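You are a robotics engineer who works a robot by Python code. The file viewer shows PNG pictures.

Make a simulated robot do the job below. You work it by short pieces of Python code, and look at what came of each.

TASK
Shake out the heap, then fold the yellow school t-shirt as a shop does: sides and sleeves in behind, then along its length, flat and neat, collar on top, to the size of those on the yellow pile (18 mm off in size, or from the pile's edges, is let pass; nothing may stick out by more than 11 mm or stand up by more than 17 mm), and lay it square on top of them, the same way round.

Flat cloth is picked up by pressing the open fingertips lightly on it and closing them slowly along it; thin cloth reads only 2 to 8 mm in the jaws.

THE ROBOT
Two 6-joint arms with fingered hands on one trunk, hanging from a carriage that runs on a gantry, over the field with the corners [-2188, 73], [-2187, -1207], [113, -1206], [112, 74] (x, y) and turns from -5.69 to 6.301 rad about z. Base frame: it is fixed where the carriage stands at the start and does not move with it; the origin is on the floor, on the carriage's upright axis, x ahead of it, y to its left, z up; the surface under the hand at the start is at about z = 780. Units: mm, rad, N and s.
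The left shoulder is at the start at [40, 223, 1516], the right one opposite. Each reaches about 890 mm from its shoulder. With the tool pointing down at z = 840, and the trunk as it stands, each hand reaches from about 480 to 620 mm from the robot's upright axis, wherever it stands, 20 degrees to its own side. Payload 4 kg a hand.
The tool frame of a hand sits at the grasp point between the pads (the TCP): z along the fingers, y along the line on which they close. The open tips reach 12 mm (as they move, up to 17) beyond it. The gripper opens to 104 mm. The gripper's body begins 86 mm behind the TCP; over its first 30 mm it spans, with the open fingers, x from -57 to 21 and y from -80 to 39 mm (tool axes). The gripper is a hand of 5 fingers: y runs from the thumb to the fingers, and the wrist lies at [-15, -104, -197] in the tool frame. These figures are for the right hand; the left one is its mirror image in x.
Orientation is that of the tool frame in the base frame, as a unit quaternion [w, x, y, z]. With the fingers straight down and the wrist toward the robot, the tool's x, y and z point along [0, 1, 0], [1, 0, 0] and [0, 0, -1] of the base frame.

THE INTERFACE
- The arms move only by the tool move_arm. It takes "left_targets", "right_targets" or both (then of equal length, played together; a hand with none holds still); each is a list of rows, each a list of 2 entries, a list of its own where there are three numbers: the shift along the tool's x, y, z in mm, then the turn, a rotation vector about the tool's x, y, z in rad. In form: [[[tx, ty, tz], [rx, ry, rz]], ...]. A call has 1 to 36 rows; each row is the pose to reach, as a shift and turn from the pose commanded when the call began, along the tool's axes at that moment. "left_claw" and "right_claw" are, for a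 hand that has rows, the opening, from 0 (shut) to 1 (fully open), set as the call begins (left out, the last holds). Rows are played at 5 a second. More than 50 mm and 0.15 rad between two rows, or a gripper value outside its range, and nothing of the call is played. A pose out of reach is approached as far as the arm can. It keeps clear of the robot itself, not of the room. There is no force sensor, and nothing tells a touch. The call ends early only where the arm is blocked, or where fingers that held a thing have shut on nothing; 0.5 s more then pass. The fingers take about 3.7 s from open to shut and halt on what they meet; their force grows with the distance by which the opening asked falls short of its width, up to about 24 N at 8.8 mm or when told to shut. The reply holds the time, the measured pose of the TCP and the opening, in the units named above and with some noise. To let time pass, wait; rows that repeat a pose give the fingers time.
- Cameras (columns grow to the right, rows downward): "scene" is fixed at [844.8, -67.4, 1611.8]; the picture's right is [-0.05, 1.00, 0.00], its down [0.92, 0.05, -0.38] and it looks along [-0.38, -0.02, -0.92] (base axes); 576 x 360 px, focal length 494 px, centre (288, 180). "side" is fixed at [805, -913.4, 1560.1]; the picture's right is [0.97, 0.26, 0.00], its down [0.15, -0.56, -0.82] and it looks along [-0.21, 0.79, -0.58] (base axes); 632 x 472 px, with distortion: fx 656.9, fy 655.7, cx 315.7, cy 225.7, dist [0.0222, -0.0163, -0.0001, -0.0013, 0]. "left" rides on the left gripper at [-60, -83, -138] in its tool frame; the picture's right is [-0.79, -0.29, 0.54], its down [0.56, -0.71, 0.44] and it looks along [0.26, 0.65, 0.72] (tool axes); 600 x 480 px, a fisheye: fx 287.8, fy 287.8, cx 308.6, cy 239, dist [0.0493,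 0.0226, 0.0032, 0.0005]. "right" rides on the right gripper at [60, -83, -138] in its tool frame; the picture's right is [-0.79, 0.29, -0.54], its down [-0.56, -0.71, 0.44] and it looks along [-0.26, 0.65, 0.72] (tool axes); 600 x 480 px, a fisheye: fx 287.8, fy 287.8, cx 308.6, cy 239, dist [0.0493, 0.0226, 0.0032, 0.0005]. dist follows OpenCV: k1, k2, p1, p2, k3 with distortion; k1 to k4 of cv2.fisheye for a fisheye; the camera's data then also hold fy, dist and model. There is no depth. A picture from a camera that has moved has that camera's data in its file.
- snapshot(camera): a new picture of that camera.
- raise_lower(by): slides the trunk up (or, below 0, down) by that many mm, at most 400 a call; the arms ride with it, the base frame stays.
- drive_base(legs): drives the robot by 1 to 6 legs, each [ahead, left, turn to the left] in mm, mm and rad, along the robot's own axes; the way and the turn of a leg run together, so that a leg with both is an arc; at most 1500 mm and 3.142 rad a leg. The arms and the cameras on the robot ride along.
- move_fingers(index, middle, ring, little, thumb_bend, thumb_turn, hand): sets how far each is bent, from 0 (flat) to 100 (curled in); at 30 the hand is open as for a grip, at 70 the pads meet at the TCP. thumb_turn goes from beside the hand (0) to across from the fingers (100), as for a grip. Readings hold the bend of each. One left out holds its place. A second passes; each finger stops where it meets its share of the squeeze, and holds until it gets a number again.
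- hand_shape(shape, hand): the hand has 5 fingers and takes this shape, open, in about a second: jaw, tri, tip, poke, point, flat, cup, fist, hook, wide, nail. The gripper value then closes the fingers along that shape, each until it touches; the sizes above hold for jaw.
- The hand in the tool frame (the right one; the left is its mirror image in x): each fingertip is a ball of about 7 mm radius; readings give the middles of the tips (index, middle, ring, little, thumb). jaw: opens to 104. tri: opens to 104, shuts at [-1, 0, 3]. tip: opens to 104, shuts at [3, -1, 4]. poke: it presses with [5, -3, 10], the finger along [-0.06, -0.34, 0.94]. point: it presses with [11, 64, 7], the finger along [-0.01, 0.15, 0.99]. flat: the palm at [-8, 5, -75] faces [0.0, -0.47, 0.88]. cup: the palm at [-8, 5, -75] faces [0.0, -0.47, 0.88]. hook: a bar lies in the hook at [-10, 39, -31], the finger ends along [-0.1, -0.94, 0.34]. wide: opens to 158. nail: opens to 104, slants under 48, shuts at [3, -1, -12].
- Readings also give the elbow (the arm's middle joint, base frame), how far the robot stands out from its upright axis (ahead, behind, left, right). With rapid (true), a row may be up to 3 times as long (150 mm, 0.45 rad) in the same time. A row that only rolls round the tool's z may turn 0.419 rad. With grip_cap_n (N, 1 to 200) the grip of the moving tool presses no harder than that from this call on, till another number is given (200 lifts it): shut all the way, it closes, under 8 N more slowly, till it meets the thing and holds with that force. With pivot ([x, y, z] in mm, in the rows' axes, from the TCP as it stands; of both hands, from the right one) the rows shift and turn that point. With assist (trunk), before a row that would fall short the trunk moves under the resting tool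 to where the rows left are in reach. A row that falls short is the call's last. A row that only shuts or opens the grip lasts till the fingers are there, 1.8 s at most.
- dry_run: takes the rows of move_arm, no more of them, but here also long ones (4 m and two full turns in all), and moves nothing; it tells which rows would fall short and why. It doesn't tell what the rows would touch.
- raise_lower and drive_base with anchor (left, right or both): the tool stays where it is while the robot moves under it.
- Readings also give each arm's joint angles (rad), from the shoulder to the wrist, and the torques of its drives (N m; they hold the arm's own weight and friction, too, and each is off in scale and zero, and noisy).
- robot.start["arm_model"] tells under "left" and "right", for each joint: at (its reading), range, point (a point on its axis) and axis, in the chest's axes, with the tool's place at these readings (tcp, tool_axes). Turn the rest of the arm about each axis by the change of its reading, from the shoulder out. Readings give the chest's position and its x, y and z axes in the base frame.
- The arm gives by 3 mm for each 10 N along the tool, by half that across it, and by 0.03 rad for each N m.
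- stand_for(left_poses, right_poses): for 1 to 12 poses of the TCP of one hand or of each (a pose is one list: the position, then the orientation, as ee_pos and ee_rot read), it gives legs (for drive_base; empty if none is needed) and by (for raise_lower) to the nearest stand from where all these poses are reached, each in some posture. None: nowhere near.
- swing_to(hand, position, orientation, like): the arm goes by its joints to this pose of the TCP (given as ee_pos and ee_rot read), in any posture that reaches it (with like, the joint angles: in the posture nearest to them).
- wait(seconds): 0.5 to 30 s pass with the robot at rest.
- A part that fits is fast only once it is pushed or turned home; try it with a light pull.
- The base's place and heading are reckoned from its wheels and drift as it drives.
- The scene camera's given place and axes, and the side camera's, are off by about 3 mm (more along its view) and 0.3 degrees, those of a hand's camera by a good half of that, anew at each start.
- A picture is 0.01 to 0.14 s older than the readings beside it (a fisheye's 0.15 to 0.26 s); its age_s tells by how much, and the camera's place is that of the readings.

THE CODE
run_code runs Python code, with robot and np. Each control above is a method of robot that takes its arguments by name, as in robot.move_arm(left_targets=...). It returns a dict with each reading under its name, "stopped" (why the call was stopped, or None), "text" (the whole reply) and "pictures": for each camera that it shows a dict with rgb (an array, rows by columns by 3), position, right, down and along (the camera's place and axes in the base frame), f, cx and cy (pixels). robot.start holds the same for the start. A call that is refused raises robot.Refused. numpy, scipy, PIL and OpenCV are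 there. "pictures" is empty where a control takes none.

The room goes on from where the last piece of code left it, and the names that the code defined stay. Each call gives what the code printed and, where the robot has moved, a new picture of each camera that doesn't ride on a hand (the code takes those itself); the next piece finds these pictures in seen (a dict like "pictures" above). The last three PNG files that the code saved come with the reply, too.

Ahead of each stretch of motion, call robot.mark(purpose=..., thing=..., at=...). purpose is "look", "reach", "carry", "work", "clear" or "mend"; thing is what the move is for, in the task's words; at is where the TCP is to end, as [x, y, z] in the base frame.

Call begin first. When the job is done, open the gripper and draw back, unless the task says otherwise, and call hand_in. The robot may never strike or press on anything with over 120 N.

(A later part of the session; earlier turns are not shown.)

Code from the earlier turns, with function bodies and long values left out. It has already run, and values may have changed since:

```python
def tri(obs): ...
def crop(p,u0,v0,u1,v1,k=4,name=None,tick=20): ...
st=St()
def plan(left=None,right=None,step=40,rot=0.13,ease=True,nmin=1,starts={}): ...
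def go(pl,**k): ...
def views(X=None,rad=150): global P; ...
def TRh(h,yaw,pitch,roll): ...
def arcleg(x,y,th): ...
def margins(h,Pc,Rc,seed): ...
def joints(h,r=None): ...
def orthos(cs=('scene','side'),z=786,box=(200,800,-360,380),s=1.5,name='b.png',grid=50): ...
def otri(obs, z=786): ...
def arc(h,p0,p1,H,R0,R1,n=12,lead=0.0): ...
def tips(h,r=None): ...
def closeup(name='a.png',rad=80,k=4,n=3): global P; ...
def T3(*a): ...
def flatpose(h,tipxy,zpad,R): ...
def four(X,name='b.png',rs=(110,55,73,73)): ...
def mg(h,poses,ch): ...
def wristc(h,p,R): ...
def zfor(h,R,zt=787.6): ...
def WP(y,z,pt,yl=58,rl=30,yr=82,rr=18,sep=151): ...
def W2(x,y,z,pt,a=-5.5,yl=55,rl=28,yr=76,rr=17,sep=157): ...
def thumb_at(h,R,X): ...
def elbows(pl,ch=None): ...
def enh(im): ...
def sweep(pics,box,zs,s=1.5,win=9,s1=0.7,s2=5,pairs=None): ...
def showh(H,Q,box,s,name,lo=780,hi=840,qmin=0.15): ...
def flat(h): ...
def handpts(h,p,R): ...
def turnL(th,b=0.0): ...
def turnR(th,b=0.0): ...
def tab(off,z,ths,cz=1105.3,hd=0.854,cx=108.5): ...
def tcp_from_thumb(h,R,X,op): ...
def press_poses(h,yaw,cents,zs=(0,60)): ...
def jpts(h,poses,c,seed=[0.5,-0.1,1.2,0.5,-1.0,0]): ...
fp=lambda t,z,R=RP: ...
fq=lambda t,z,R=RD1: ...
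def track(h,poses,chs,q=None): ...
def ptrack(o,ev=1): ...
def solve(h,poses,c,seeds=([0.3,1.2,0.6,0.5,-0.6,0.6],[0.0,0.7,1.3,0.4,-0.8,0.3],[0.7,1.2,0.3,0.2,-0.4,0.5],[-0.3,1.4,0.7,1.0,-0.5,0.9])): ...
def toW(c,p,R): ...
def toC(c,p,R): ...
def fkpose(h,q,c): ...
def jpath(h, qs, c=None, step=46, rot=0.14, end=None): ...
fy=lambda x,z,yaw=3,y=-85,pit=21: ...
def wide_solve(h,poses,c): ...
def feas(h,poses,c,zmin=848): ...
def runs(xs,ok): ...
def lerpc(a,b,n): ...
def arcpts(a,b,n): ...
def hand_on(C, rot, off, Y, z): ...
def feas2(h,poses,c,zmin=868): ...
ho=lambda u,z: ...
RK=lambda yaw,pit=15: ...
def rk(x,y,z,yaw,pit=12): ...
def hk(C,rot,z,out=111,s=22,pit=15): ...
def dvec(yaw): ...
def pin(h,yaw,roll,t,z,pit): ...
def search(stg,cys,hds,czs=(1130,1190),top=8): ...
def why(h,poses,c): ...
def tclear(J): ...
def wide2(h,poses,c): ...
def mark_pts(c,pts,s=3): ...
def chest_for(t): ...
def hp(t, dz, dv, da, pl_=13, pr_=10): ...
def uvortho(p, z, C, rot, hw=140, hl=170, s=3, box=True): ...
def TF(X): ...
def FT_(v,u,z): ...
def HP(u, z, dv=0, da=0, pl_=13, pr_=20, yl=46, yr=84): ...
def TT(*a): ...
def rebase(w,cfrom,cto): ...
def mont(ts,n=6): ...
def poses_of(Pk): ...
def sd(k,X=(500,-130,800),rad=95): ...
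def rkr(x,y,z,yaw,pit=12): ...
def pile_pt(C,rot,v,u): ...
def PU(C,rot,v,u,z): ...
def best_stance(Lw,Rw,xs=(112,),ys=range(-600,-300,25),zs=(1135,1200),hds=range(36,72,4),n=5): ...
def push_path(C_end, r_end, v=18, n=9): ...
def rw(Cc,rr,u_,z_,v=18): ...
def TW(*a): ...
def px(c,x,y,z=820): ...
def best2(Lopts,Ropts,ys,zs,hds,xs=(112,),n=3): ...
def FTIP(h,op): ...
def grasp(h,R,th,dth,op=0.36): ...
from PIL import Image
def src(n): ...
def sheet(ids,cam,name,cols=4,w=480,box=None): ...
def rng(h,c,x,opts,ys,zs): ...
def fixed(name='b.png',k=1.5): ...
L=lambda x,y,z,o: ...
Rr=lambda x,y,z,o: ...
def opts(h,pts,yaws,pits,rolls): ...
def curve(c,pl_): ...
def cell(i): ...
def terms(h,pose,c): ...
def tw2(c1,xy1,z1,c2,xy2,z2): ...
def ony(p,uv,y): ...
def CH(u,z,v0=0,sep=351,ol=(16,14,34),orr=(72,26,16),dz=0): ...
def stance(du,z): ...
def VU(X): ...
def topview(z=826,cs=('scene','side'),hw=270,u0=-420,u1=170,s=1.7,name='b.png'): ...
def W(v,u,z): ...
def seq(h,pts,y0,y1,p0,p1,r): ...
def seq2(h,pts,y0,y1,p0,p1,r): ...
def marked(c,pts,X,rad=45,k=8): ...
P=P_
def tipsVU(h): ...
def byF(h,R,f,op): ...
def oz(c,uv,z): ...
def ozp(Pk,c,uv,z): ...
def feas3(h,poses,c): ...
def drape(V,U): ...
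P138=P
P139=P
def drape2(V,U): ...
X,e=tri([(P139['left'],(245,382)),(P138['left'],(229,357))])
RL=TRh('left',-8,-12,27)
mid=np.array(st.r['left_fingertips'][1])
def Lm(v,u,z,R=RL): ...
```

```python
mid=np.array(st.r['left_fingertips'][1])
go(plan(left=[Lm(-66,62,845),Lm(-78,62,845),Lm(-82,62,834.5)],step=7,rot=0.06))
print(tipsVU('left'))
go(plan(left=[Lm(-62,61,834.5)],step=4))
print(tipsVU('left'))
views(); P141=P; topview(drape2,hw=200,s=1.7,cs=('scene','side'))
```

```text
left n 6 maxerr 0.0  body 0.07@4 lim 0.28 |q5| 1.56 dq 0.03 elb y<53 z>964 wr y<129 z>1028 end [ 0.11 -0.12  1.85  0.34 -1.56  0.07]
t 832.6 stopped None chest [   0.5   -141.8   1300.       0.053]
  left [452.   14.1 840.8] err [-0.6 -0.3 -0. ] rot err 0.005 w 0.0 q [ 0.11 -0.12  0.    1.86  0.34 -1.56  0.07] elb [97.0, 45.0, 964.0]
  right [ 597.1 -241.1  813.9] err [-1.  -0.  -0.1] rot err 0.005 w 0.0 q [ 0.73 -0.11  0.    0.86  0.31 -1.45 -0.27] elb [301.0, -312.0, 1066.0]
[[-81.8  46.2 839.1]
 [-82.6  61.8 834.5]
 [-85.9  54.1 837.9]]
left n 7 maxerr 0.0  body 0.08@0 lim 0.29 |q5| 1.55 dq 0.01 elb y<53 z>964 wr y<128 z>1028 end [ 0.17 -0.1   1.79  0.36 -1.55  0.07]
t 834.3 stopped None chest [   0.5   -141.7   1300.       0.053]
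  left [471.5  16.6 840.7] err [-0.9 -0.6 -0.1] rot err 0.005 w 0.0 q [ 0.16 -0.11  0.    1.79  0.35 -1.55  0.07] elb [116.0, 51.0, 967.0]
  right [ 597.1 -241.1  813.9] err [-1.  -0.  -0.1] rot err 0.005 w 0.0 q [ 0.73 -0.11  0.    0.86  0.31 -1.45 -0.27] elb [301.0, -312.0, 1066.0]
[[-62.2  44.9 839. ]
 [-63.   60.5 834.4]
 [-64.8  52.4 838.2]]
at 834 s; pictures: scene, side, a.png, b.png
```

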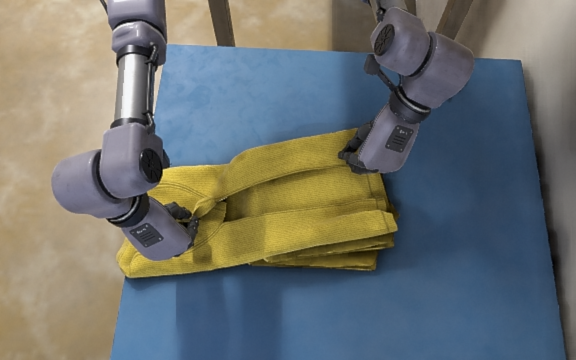

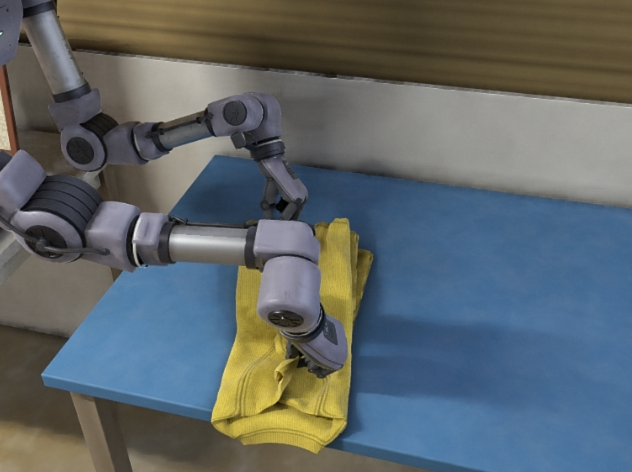

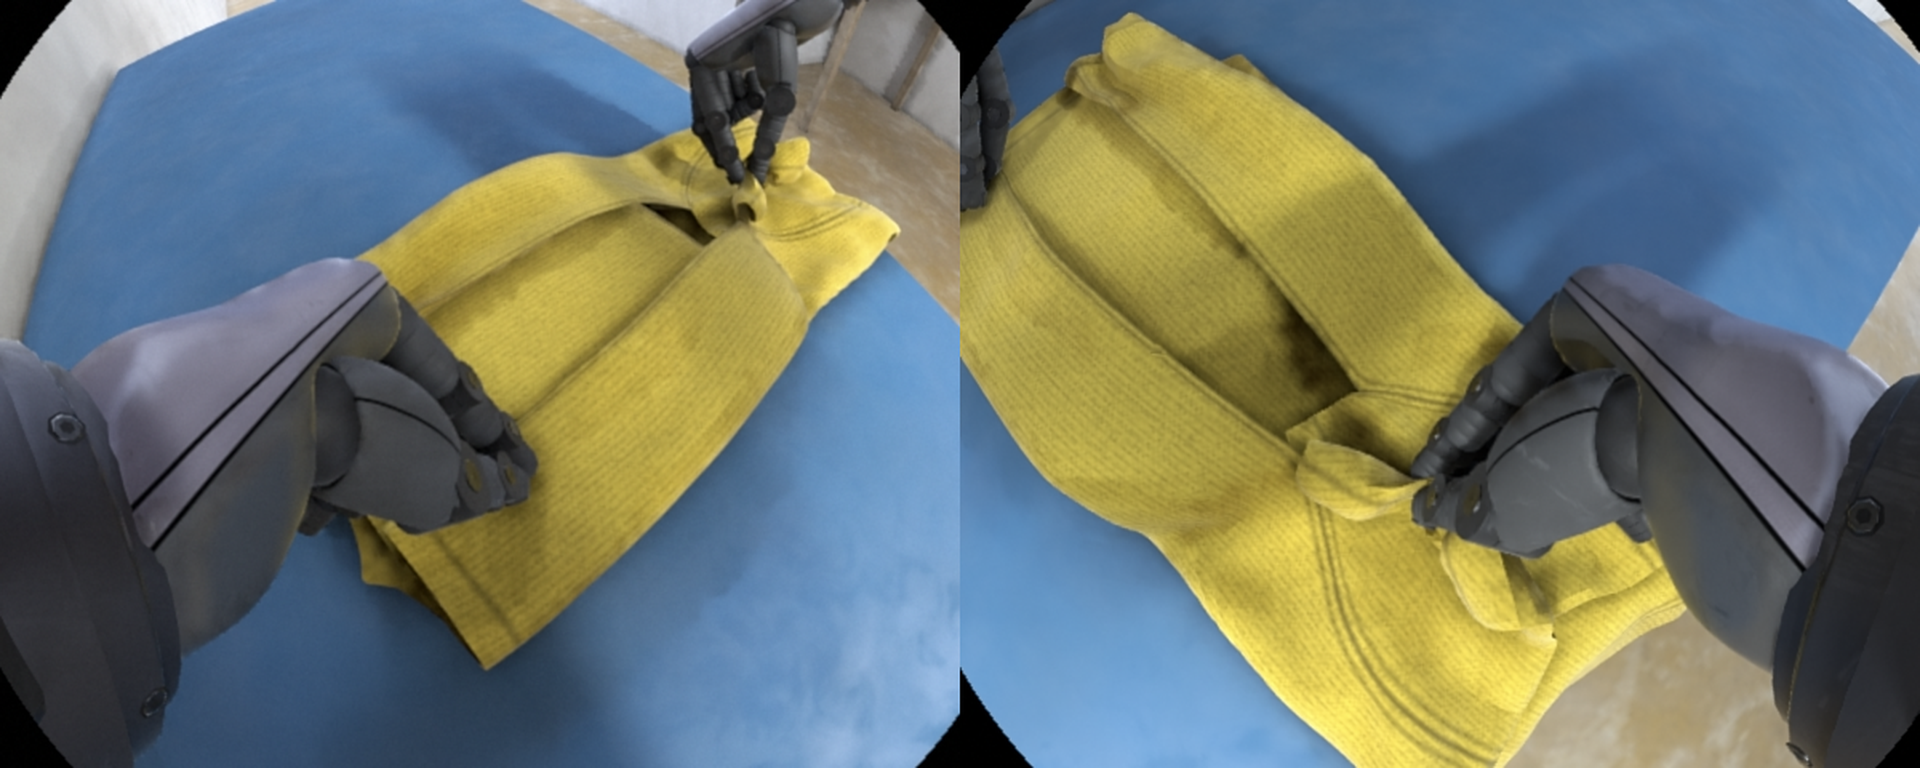

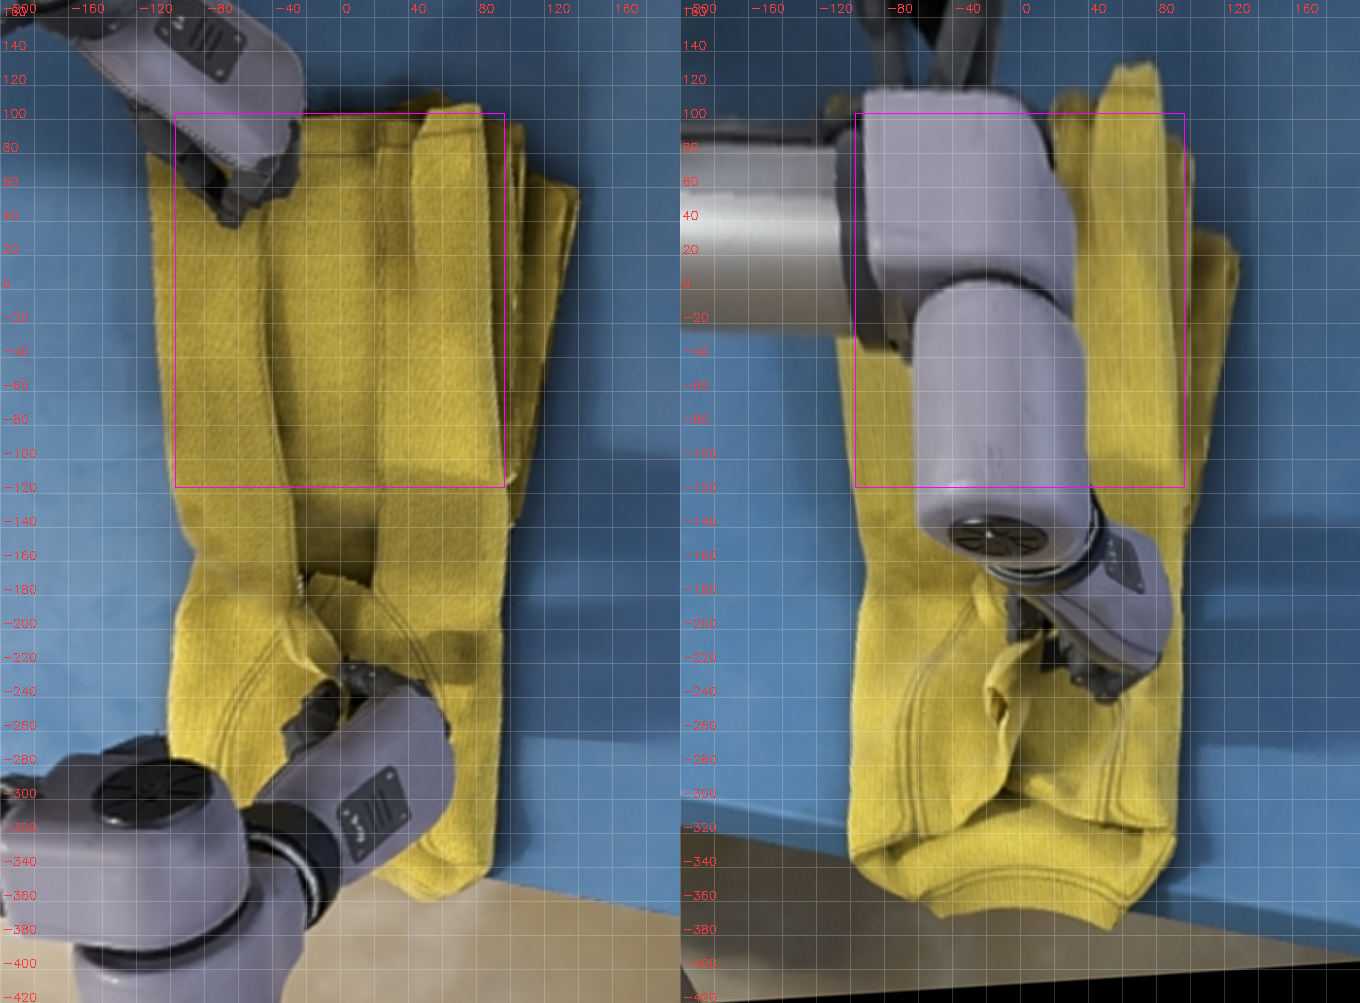

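```python
go(plan(left=[Lm(-62,61,832.5),Lm(-48,60,832.5),Lm(-35,59,832.5)],step=4))
print(tipsVU('left'))
views(); P142=P; topview(drape2,hw=200,s=1.7,cs=('scene','side'))
```

```text
left n 9 maxerr 0.0  body 0.09@0 lim 0.30 |q5| 1.52 dq 0.01 elb y<59 z>967 wr y<132 z>1026 end [ 0.24 -0.09  1.68  0.37 -1.52  0.07]
t 838.6 stopped None chest [   0.3   -141.7   1300.1      0.053]
  left [497.7  20.2 839. ] err [-1.6 -0.2  0.2] rot err 0.005 w 0.0 q [ 0.24 -0.09  0.    1.69  0.36 -1.52  0.07] elb [140.0, 57.0, 974.0]
  right [ 596.9 -241.1  813.9] err [-1.2 -0.  -0.1] rot err 0.005 w 0.0 q [ 0.73 -0.11  0.    0.86  0.31 -1.45 -0.27] elb [301.0, -312.0, 1066.0]
[[-35.8  43.4 837.3]
 [-36.6  59.1 832.7]
 [-38.4  51.  836.5]]
at 839 s; pictures: scene, side, a.png, b.png
```

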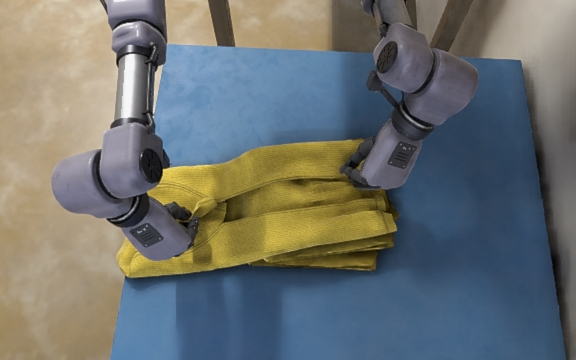

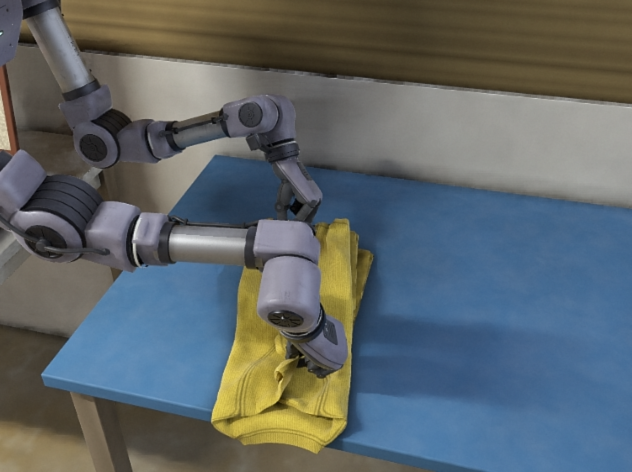

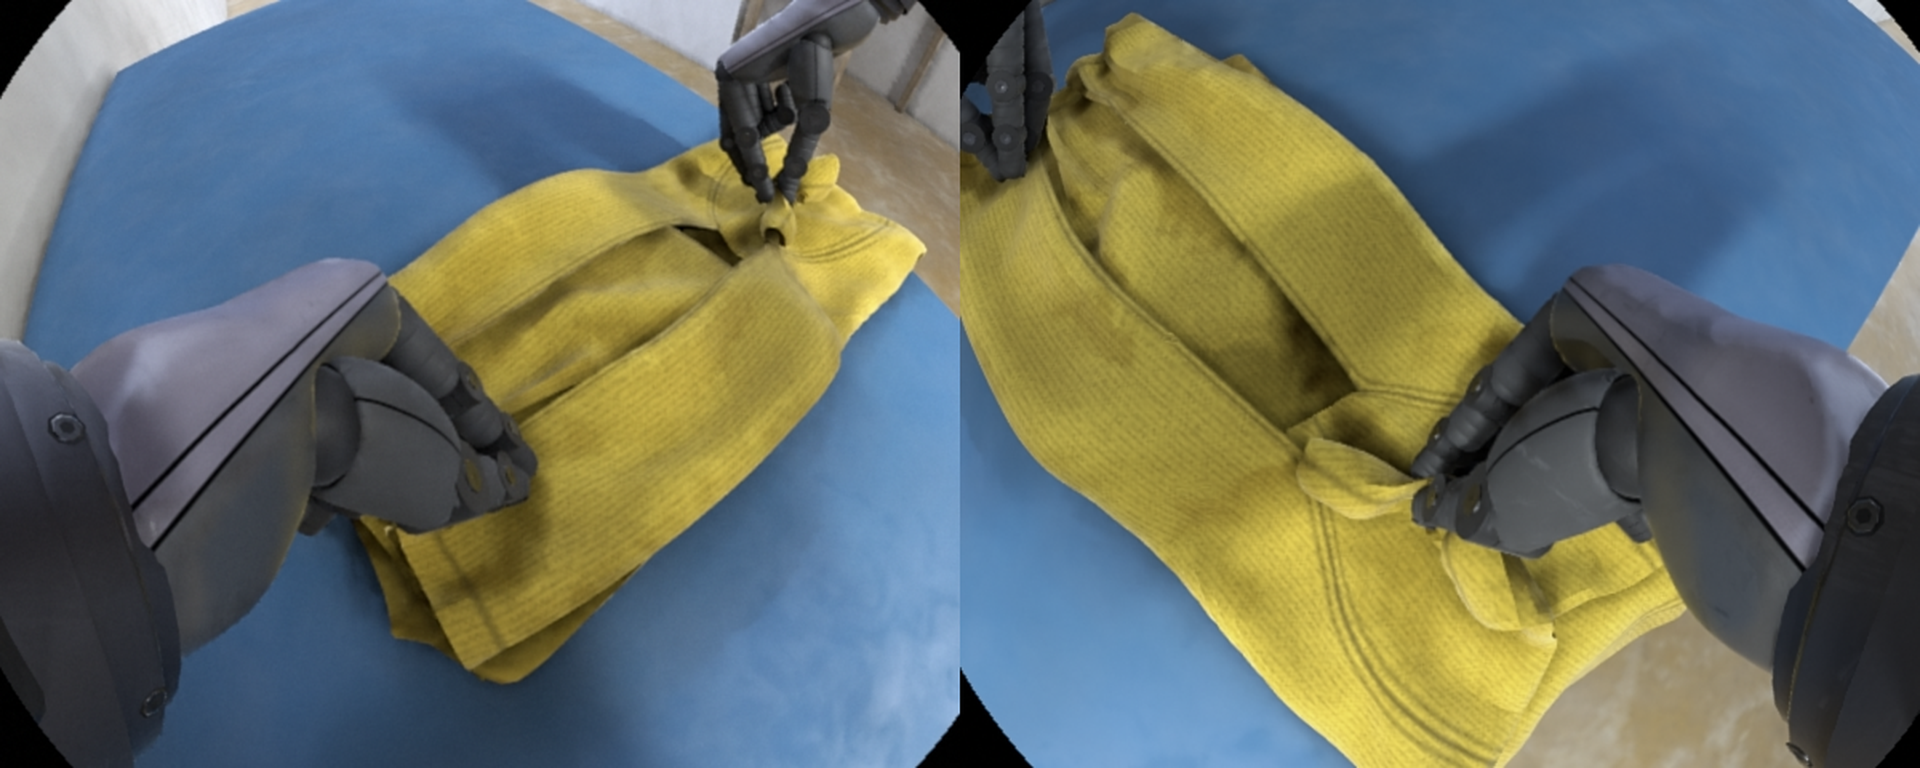

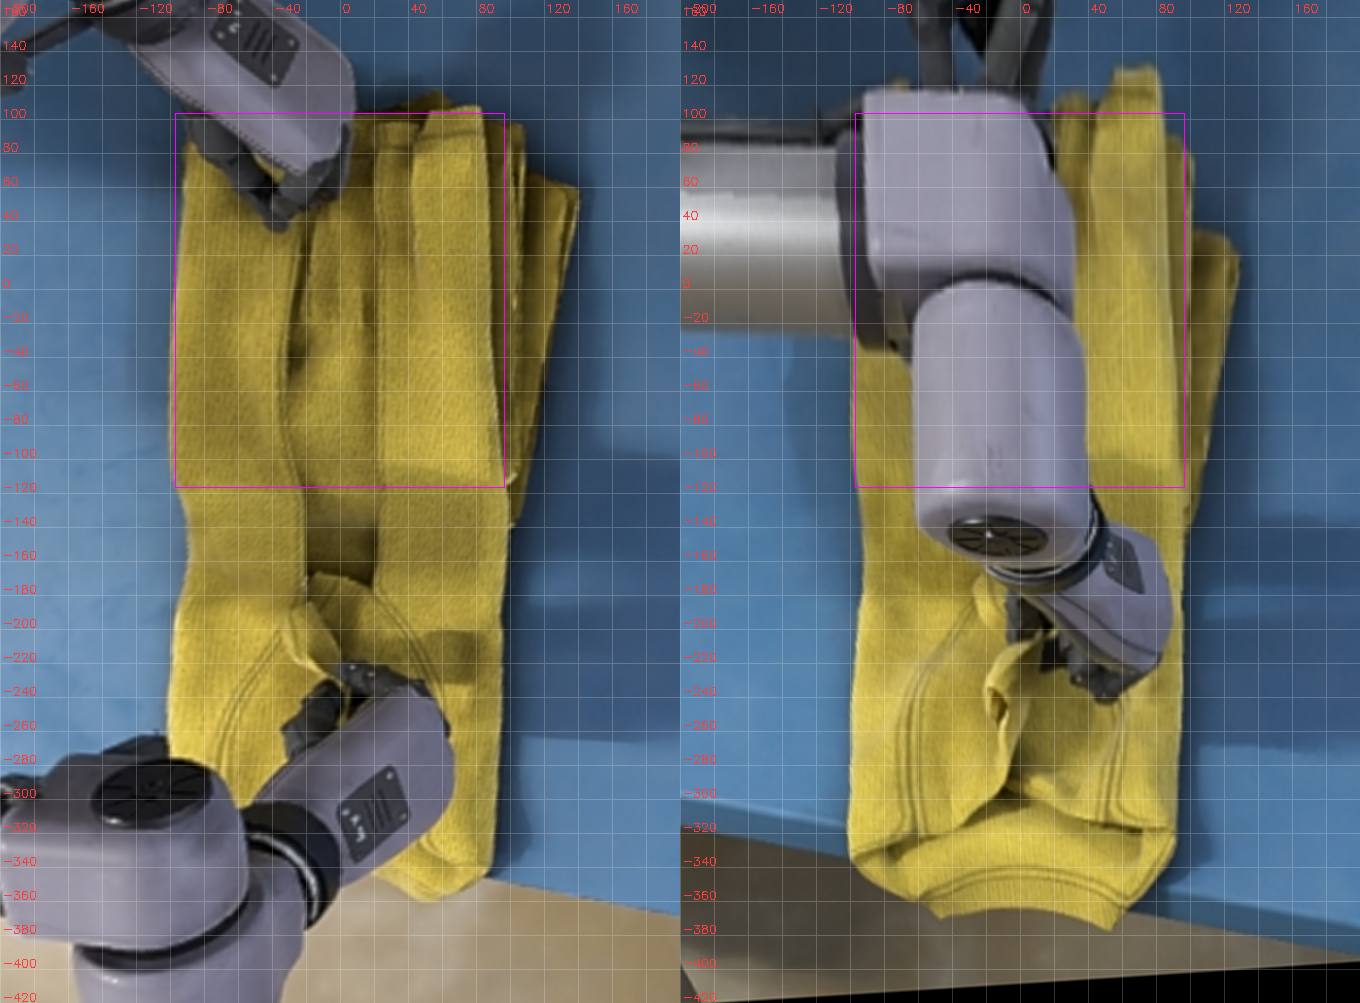

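```python
go(plan(left=[Lm(-45,60,832.5)],right=[(W(16,-226,806),TRh('right',32,-22,21))],step=3))
robot.mark(purpose='clear',thing='near side and sleeve of the yellow school t-shirt',at=W(95,-228,870).round().tolist())
go(plan(right=[(W(25,-226,807),TRh('right',31,-17,21))],nmin=5,ease=False),rc=0.2)
wr=[(W(48,-224,807),TRh('right',29,-7,21)),(W(72,-222,812),TRh('right',27,-4,21)),(W(70,-235,872),TRh('right',24,2,21))]
wl=[Lm(-45,60,845),Lm(-35,62,862),Lm(10,66,872,TRh('left',-8,-4,25))]
go(plan(left=wl,right=wr,step=12,rot=0.08))
views(); P143=P; topview(drape2,hw=200,s=1.7,cs=('scene','side'))
```

```text
left n 5 maxerr 0.0  body 0.10@4 lim 0.31 |q5| 1.52 dq 0.01 elb y<59 z>972 wr y<132 z>1026 end [ 0.21 -0.09  1.72  0.37 -1.53  0.07]
right n 5 maxerr 0.0  body 0.24@0 lim 0.29 |q5| 1.41 dq 0.03 elb y<-312 z>1069 wr y<-329 z>1011 end [ 0.77 -0.1   0.77  0.32 -1.41 -0.29]
t 842.3 stopped None chest [   0.7   -141.7   1300.       0.053]
  left [488.9  19.4 839.2] err [-0.4 -0.1  0.4] rot err 0.006 w 0.0 q [ 0.21 -0.1   0.    1.72  0.36 -1.52  0.07] elb [131.0, 56.0, 971.0]
  right [ 601.1 -241.7  805.7] err [-0.1 -0.2 -0.3] rot err 0.005 w 0.0 q [ 0.76 -0.1   0.    0.78  0.32 -1.41 -0.28] elb [308.0, -313.0, 1073.0]
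right n 5 maxerr 0.0  body 0.24@4 lim 0.30 |q5| 1.37 dq 0.02 elb y<-314 z>1063 wr y<-331 z>1009 end [ 0.72 -0.09  0.85  0.36 -1.37 -0.3 ]
t 843.7 stopped None chest [   0.7   -141.8   1300.       0.053]
  left [489.   19.4 839.2] err [-0.3 -0.1  0.4] rot err 0.006 w 0.0 q [ 0.21 -0.1   0.    1.72  0.36 -1.52  0.07] elb [131.0, 56.0, 971.0]
  right [ 609.7 -240.   806.6] err [-0.4 -0.2 -0.4] rot err 0.006 w 23.2 q [ 0.72 -0.09  0.    0.85  0.36 -1.37 -0.3 ] elb [300.0, -317.0, 1063.0]
left n 11 maxerr 0.0  body 0.10@2 lim 0.31 |q5| 1.46 dq 0.03 elb y<72 z>972 wr y<145 z>1028 end [ 0.31 -0.05  1.69  0.4  -1.46  0.04]
right n 11 maxerr 0.0  body 0.24@8 lim 0.31 |q5| 1.14 dq 0.10 elb y<-319 z>1035 wr y<-339 z>996 end [ 0.61 -0.05  1.2   0.49 -1.26 -0.25]
t 846.4 stopped None chest [   0.5   -141.7   1300.       0.053]
  left [540.4  35.9 878.2] err [-0.8  0.1 -0.3] rot err 0.004 w 0.0 q [ 0.31 -0.05  0.    1.7   0.4  -1.46  0.04] elb [162.0, 72.0, 982.0]
  right [ 655.3 -239.7  872.2] err [-0.7  0.3  0.2] rot err 0.007 w 20.9 q [ 0.61 -0.05  0.    1.2   0.48 -1.26 -0.25] elb [272.0, -332.0, 1035.0]
at 846 s; pictures: scene, side, a.png, b.png
```

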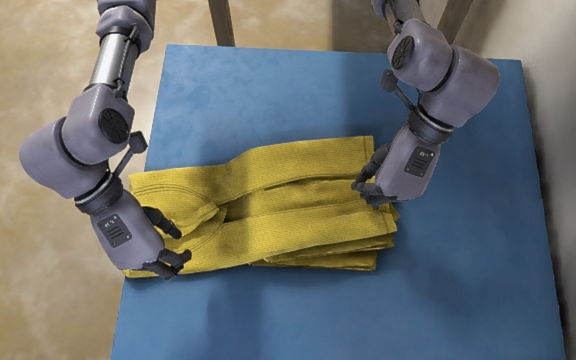

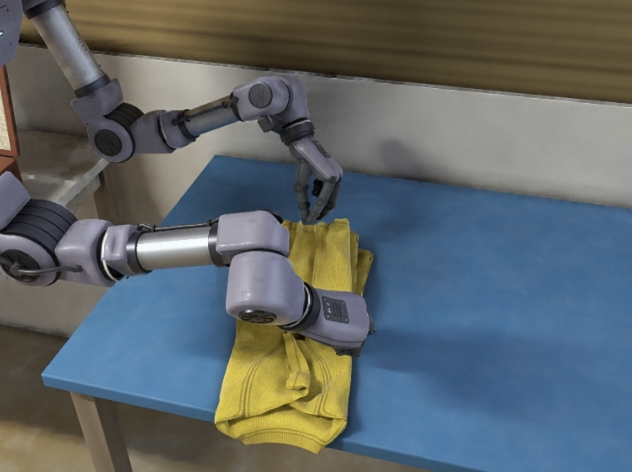

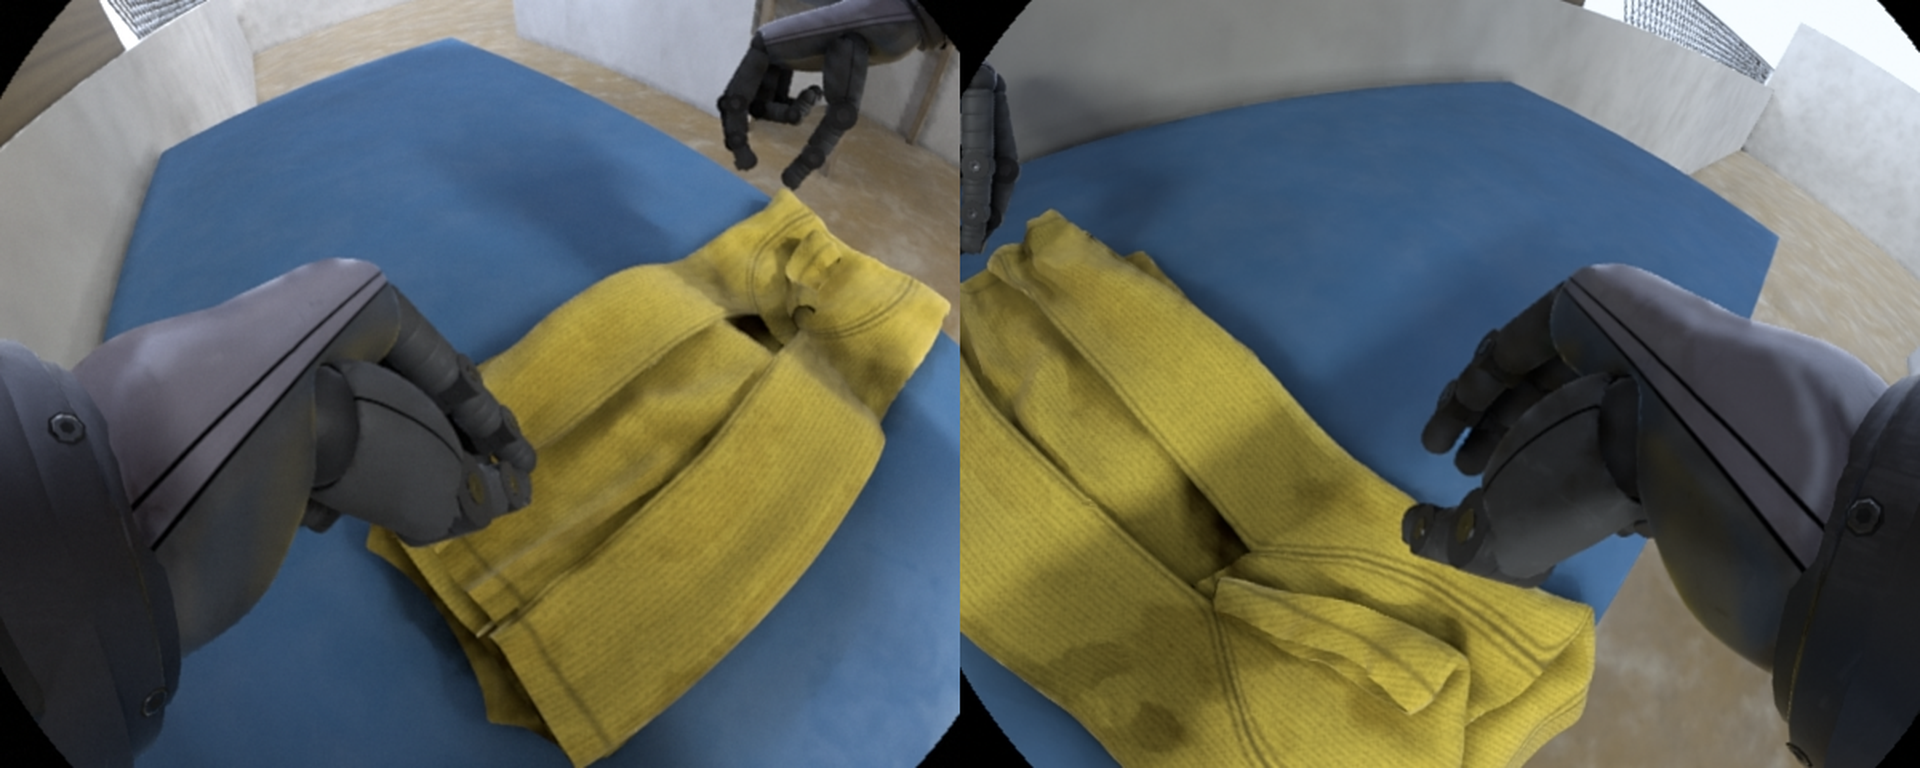

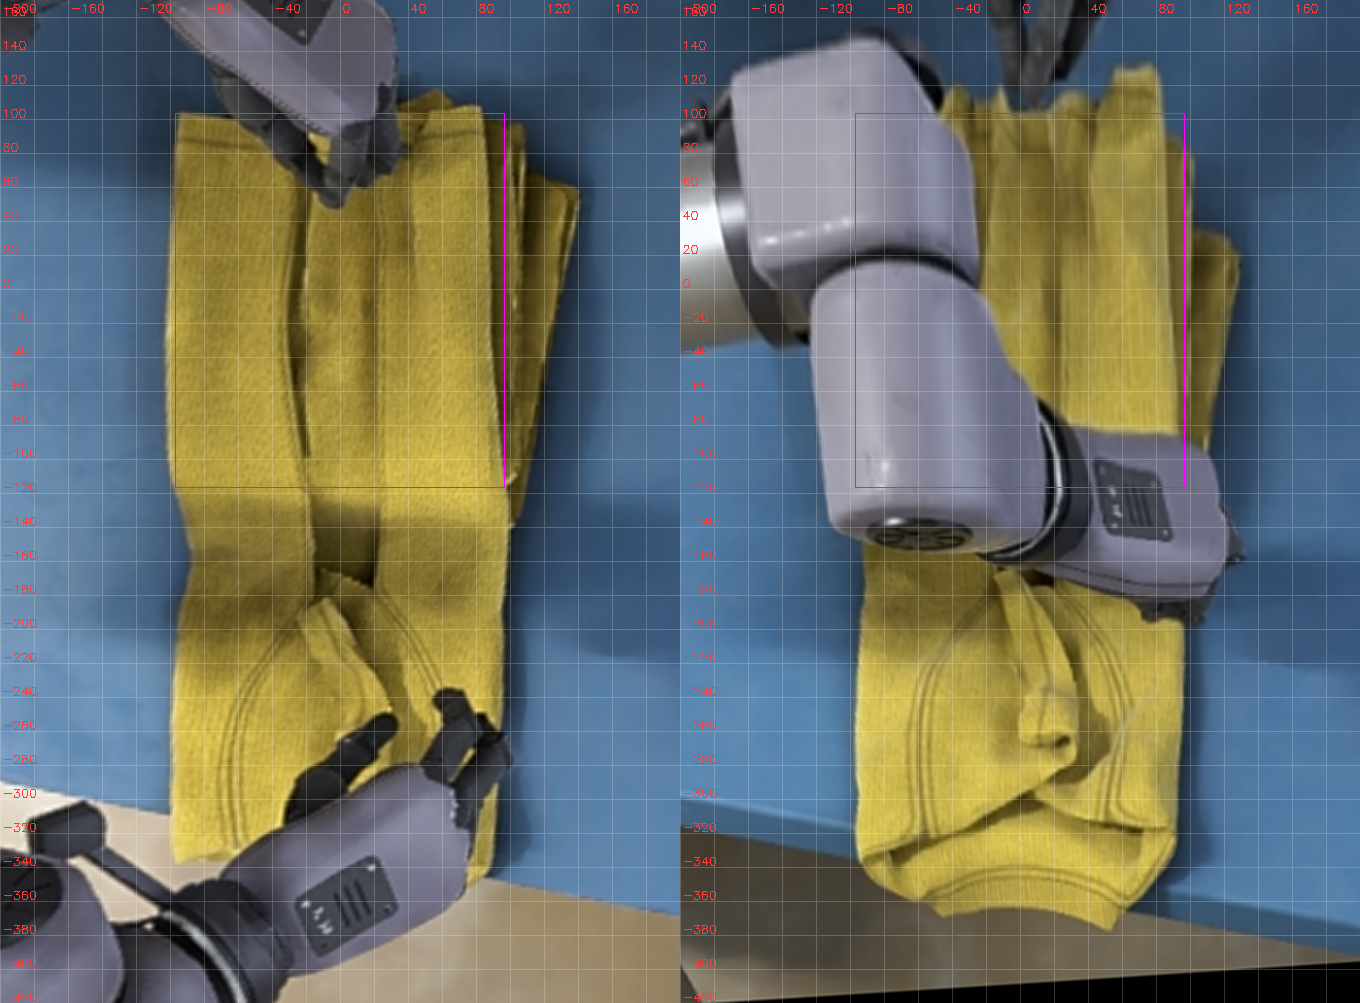

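```python
Image.fromarray(np.hstack([crop(P['right'],130,320,400,480,4)[:640],crop(P['side'],260,320,340,400,8),])).save('a.png')
Image.fromarray(np.hstack([crop(P['left'],470,120,560,230,8),crop(P['right'],0,115,110,225,8)])).save('b.png')
Image.fromarray(np.hstack([crop(P['scene'],160,180,240,250,10),crop(P['side'],285,205,375,275,10)])).save('c.png')
```

```text
at 846 s; pictures: a.png, b.png, c.png
```

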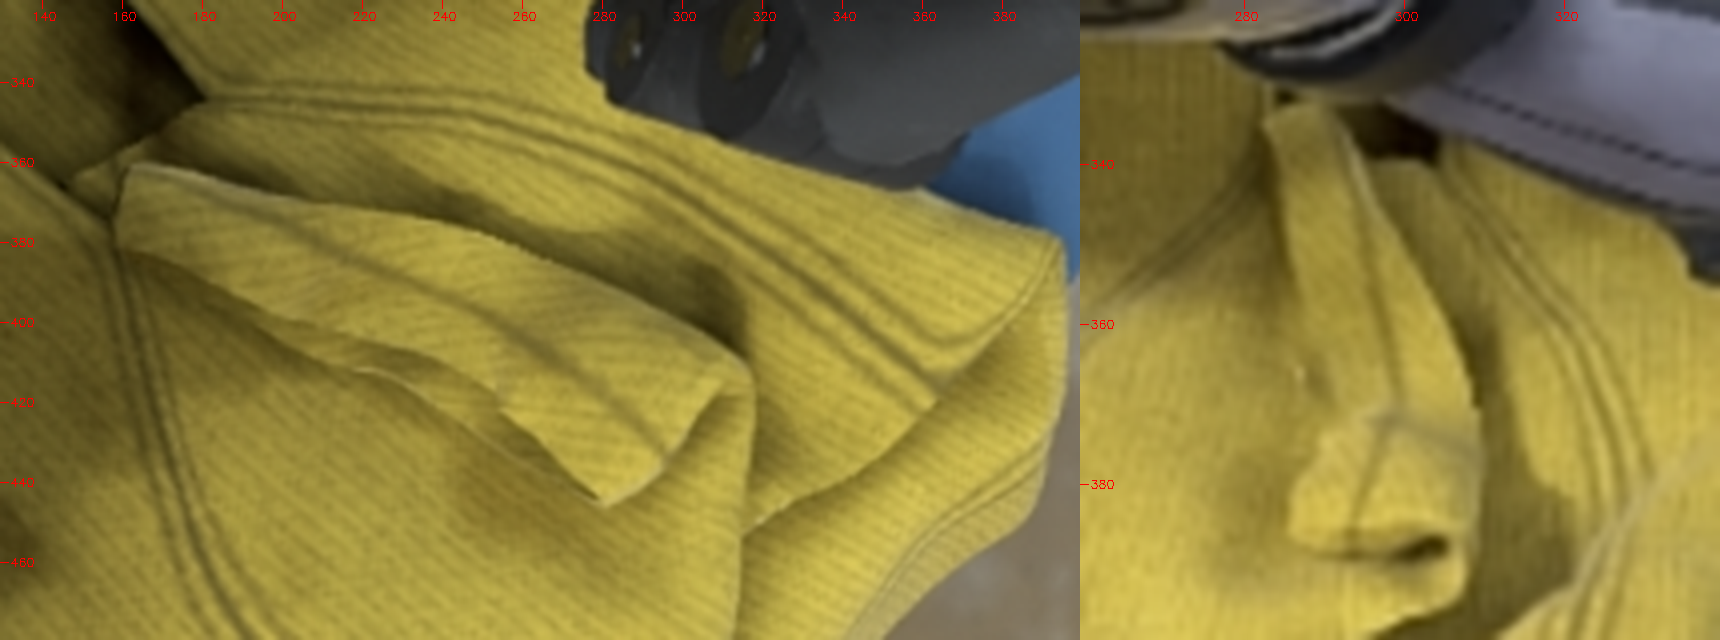

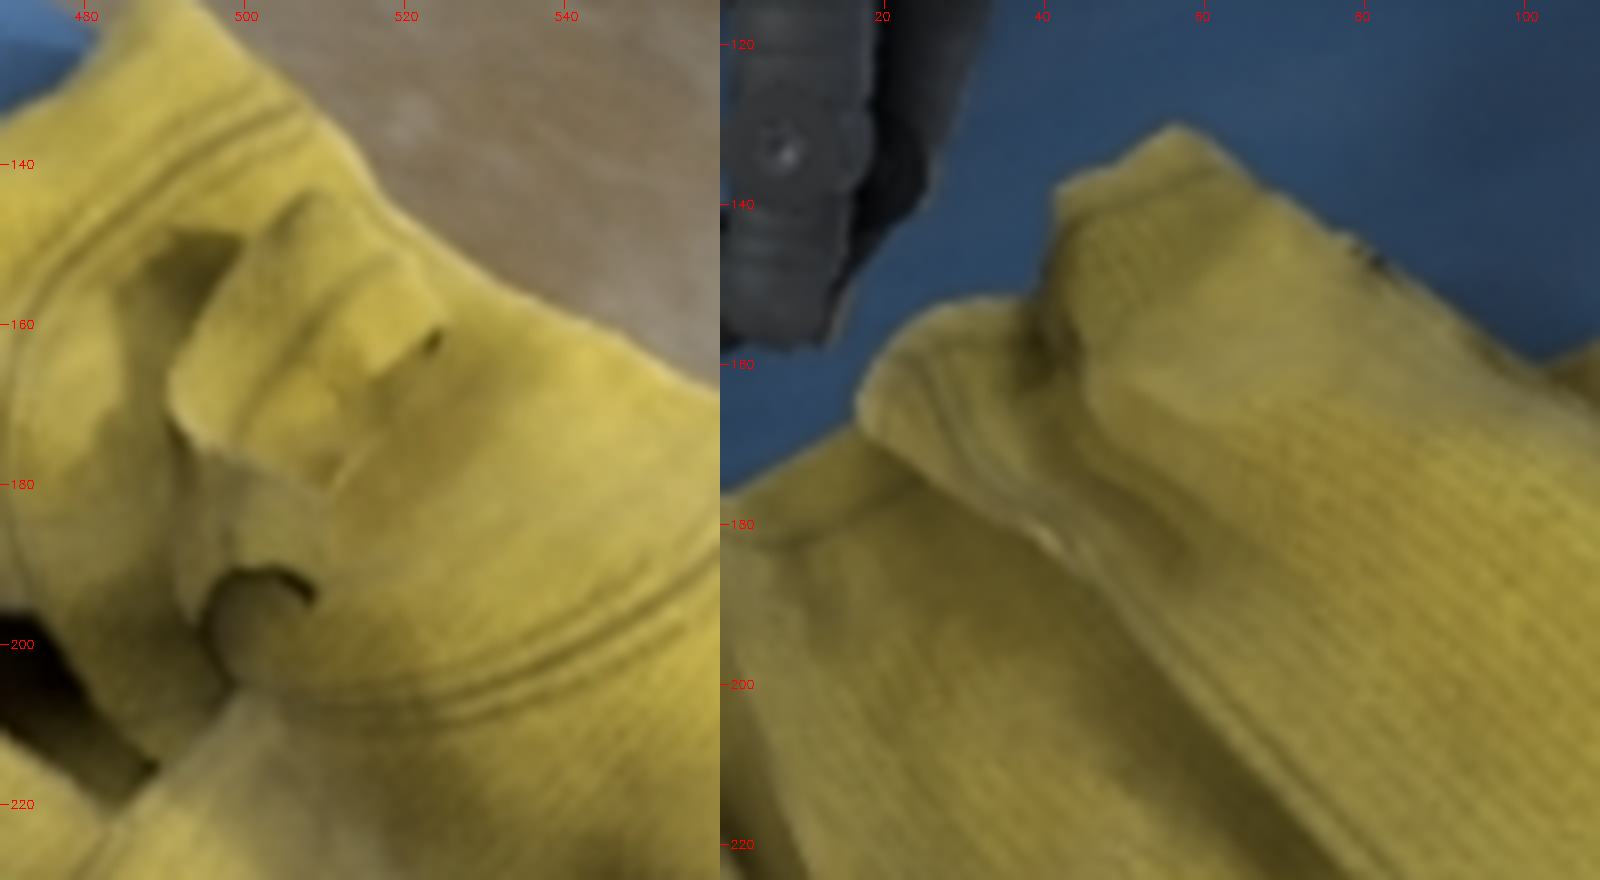

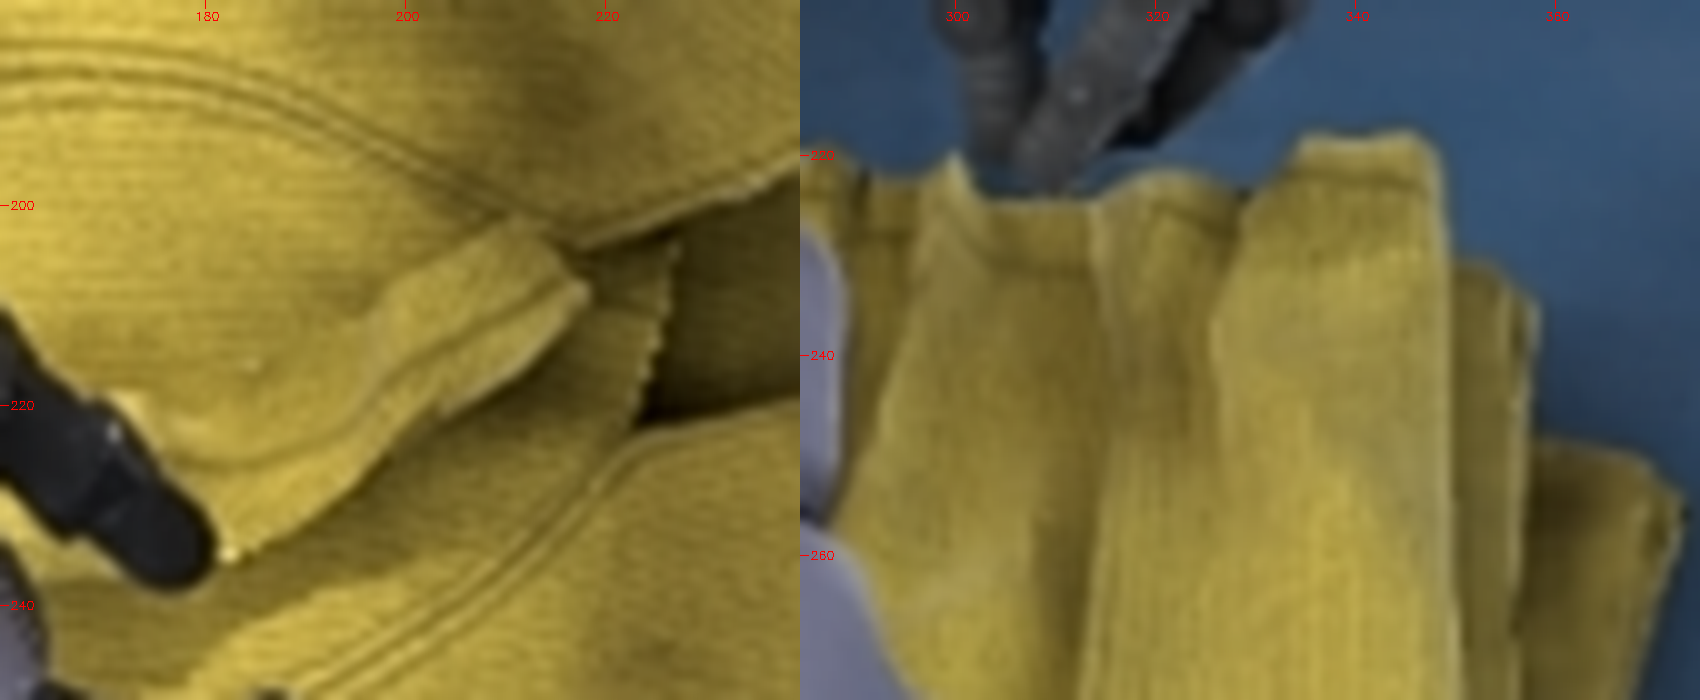

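```python
for nm,a in [('cuff top corner',(('right',280,445),('side',286,386),('left',524.5,161))),('cuff fold top',(('right',316,412),('side',307,386),('left',508,143))),('underarm corner',(('right',158,381),('side',283,334),('scene',211,201),('left',508.5,194))),('underarm fold',(('right',162,360),('side',290,332),('scene',218,208))),('edge mid',(('right',222,410),('scene',190,213))),
 ('far wave out',(('right',56.5,130),('side',346,218),('scene',397,229))),('far wave in',(('right',42,138),('side',334,218),('scene',392,214))),('far seam end',(('right',31,152),('side',321,221.5))),('wrinkle peak',(('left',298,397),('side',300,220)))]:
    X,e=T3(*a); print(nm,VU(X),np.round(e,1))
```

```text
cuff top corner [   0.7 -274.8  807. ] [2.3 0.5 1.8]
cuff fold top [  32.2 -281.5  815.1] [3.1 1.5 2.2]
underarm corner [ -14.4 -186.1  821.2] [1.9 3.3 4.3 3.6]
underarm fold [  -2.4 -179.1  822.2] [1.6 0.8 1.5]
edge mid [  -4.1 -229.4  807.3] [0.1 0.1]
far wave out [ 79.1 107.8 844.2] [2.8 3.7 4.9]
far wave in [ 56.3 103.5 846.5] [2.  3.5 2.2]
far seam end [ 33.3  88.5 847. ] [4.4 4.4]
wrinkle peak [-17.5 103.5 840.1] [7.4 7.4]
at 846 s; pictures: none, as the robot has not moved
```

```python
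mid=np.array(st.r['left_fingertips'][1]); RL=TRh('left',-8,2,22)
def Rt(v,u,z,o,op=0.6):
    R=TRh('right',*o); return (W(v,u,z)-R@FTIP('right',op)[2],R)
wr=[Rt(-20,-252,850,(22,16,18)),Rt(-32,-254,815,(22,20,18)),Rt(-28,-254,802.5,(22,22,18)),Rt(-8,-252,802,(22,22,18)),Rt(10,-250,805,(22,22,18))]
wl=[Lm(38,68,870,RL),Lm(50,70,855,RL),Lm(57,70,842,RL),Lm(62,70,832.5,RL),Lm(76,70,832.5,RL)]
print([VU(t).tolist() for t in FTIP('right',0.6)@wr[2][1].T+wr[2][0]])
robot.mark(purpose='work',thing='smooth the cuff and the far side of the yellow school t-shirt',at=wr[-1][0].round().tolist())
go(plan(left=wl,right=wr,step=9,rot=0.07),rc=0.6)
print(tipsVU('left'),tipsVU('right'))
views(); P144=P; topview(drape2,hw=200,s=1.7,cs=('scene','side'))
```

```text
[[39.8, -232.2, 832.7], [45.3, -249.4, 827.6], [-28.0, -254.0, 802.5]]
left n 18 maxerr 0.0  body 0.15@0 lim 0.35 |q5| 1.19 dq 0.04 elb y<84 z>982 wr y<155 z>1013 end [ 0.4  -0.02  1.41  0.44 -1.19 -0.1 ]
right n 18 maxerr 0.0  body 0.19@6 lim 0.35 |q5| 0.87 dq 0.07 elb y<-334 z>969 wr y<-364 z>950 end [ 0.32  0.    1.38  0.73 -0.87 -0.52]
t 851.0 stopped None chest [   0.4   -141.7   1300.1      0.053]
  left [599.2  52.  839.5] err [-0.6 -0.2 -0.2] rot err 0.005 w 0.0 q [ 0.4  -0.02  0.    1.41  0.44 -1.2  -0.1 ] elb [192.0, 84.0, 996.0]
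  right [ 632.1 -254.1  822.1] err [-0.4  0.  -0.2] rot err 0.005 w 61.6 q [ 0.32  0.    0.    1.38  0.72 -0.87 -0.52] elb [190.0, -355.0, 983.0]
[[ 70.9  55.5 838.5]
 [ 71.3  70.6 832.9]
 [ 67.7  63.4 836.7]] [[  76.1 -228.1  835. ]
 [  82.3 -245.4  829.6]
 [   9.5 -250.6  805.1]]
at 851 s; pictures: scene, side, a.png, b.png
```

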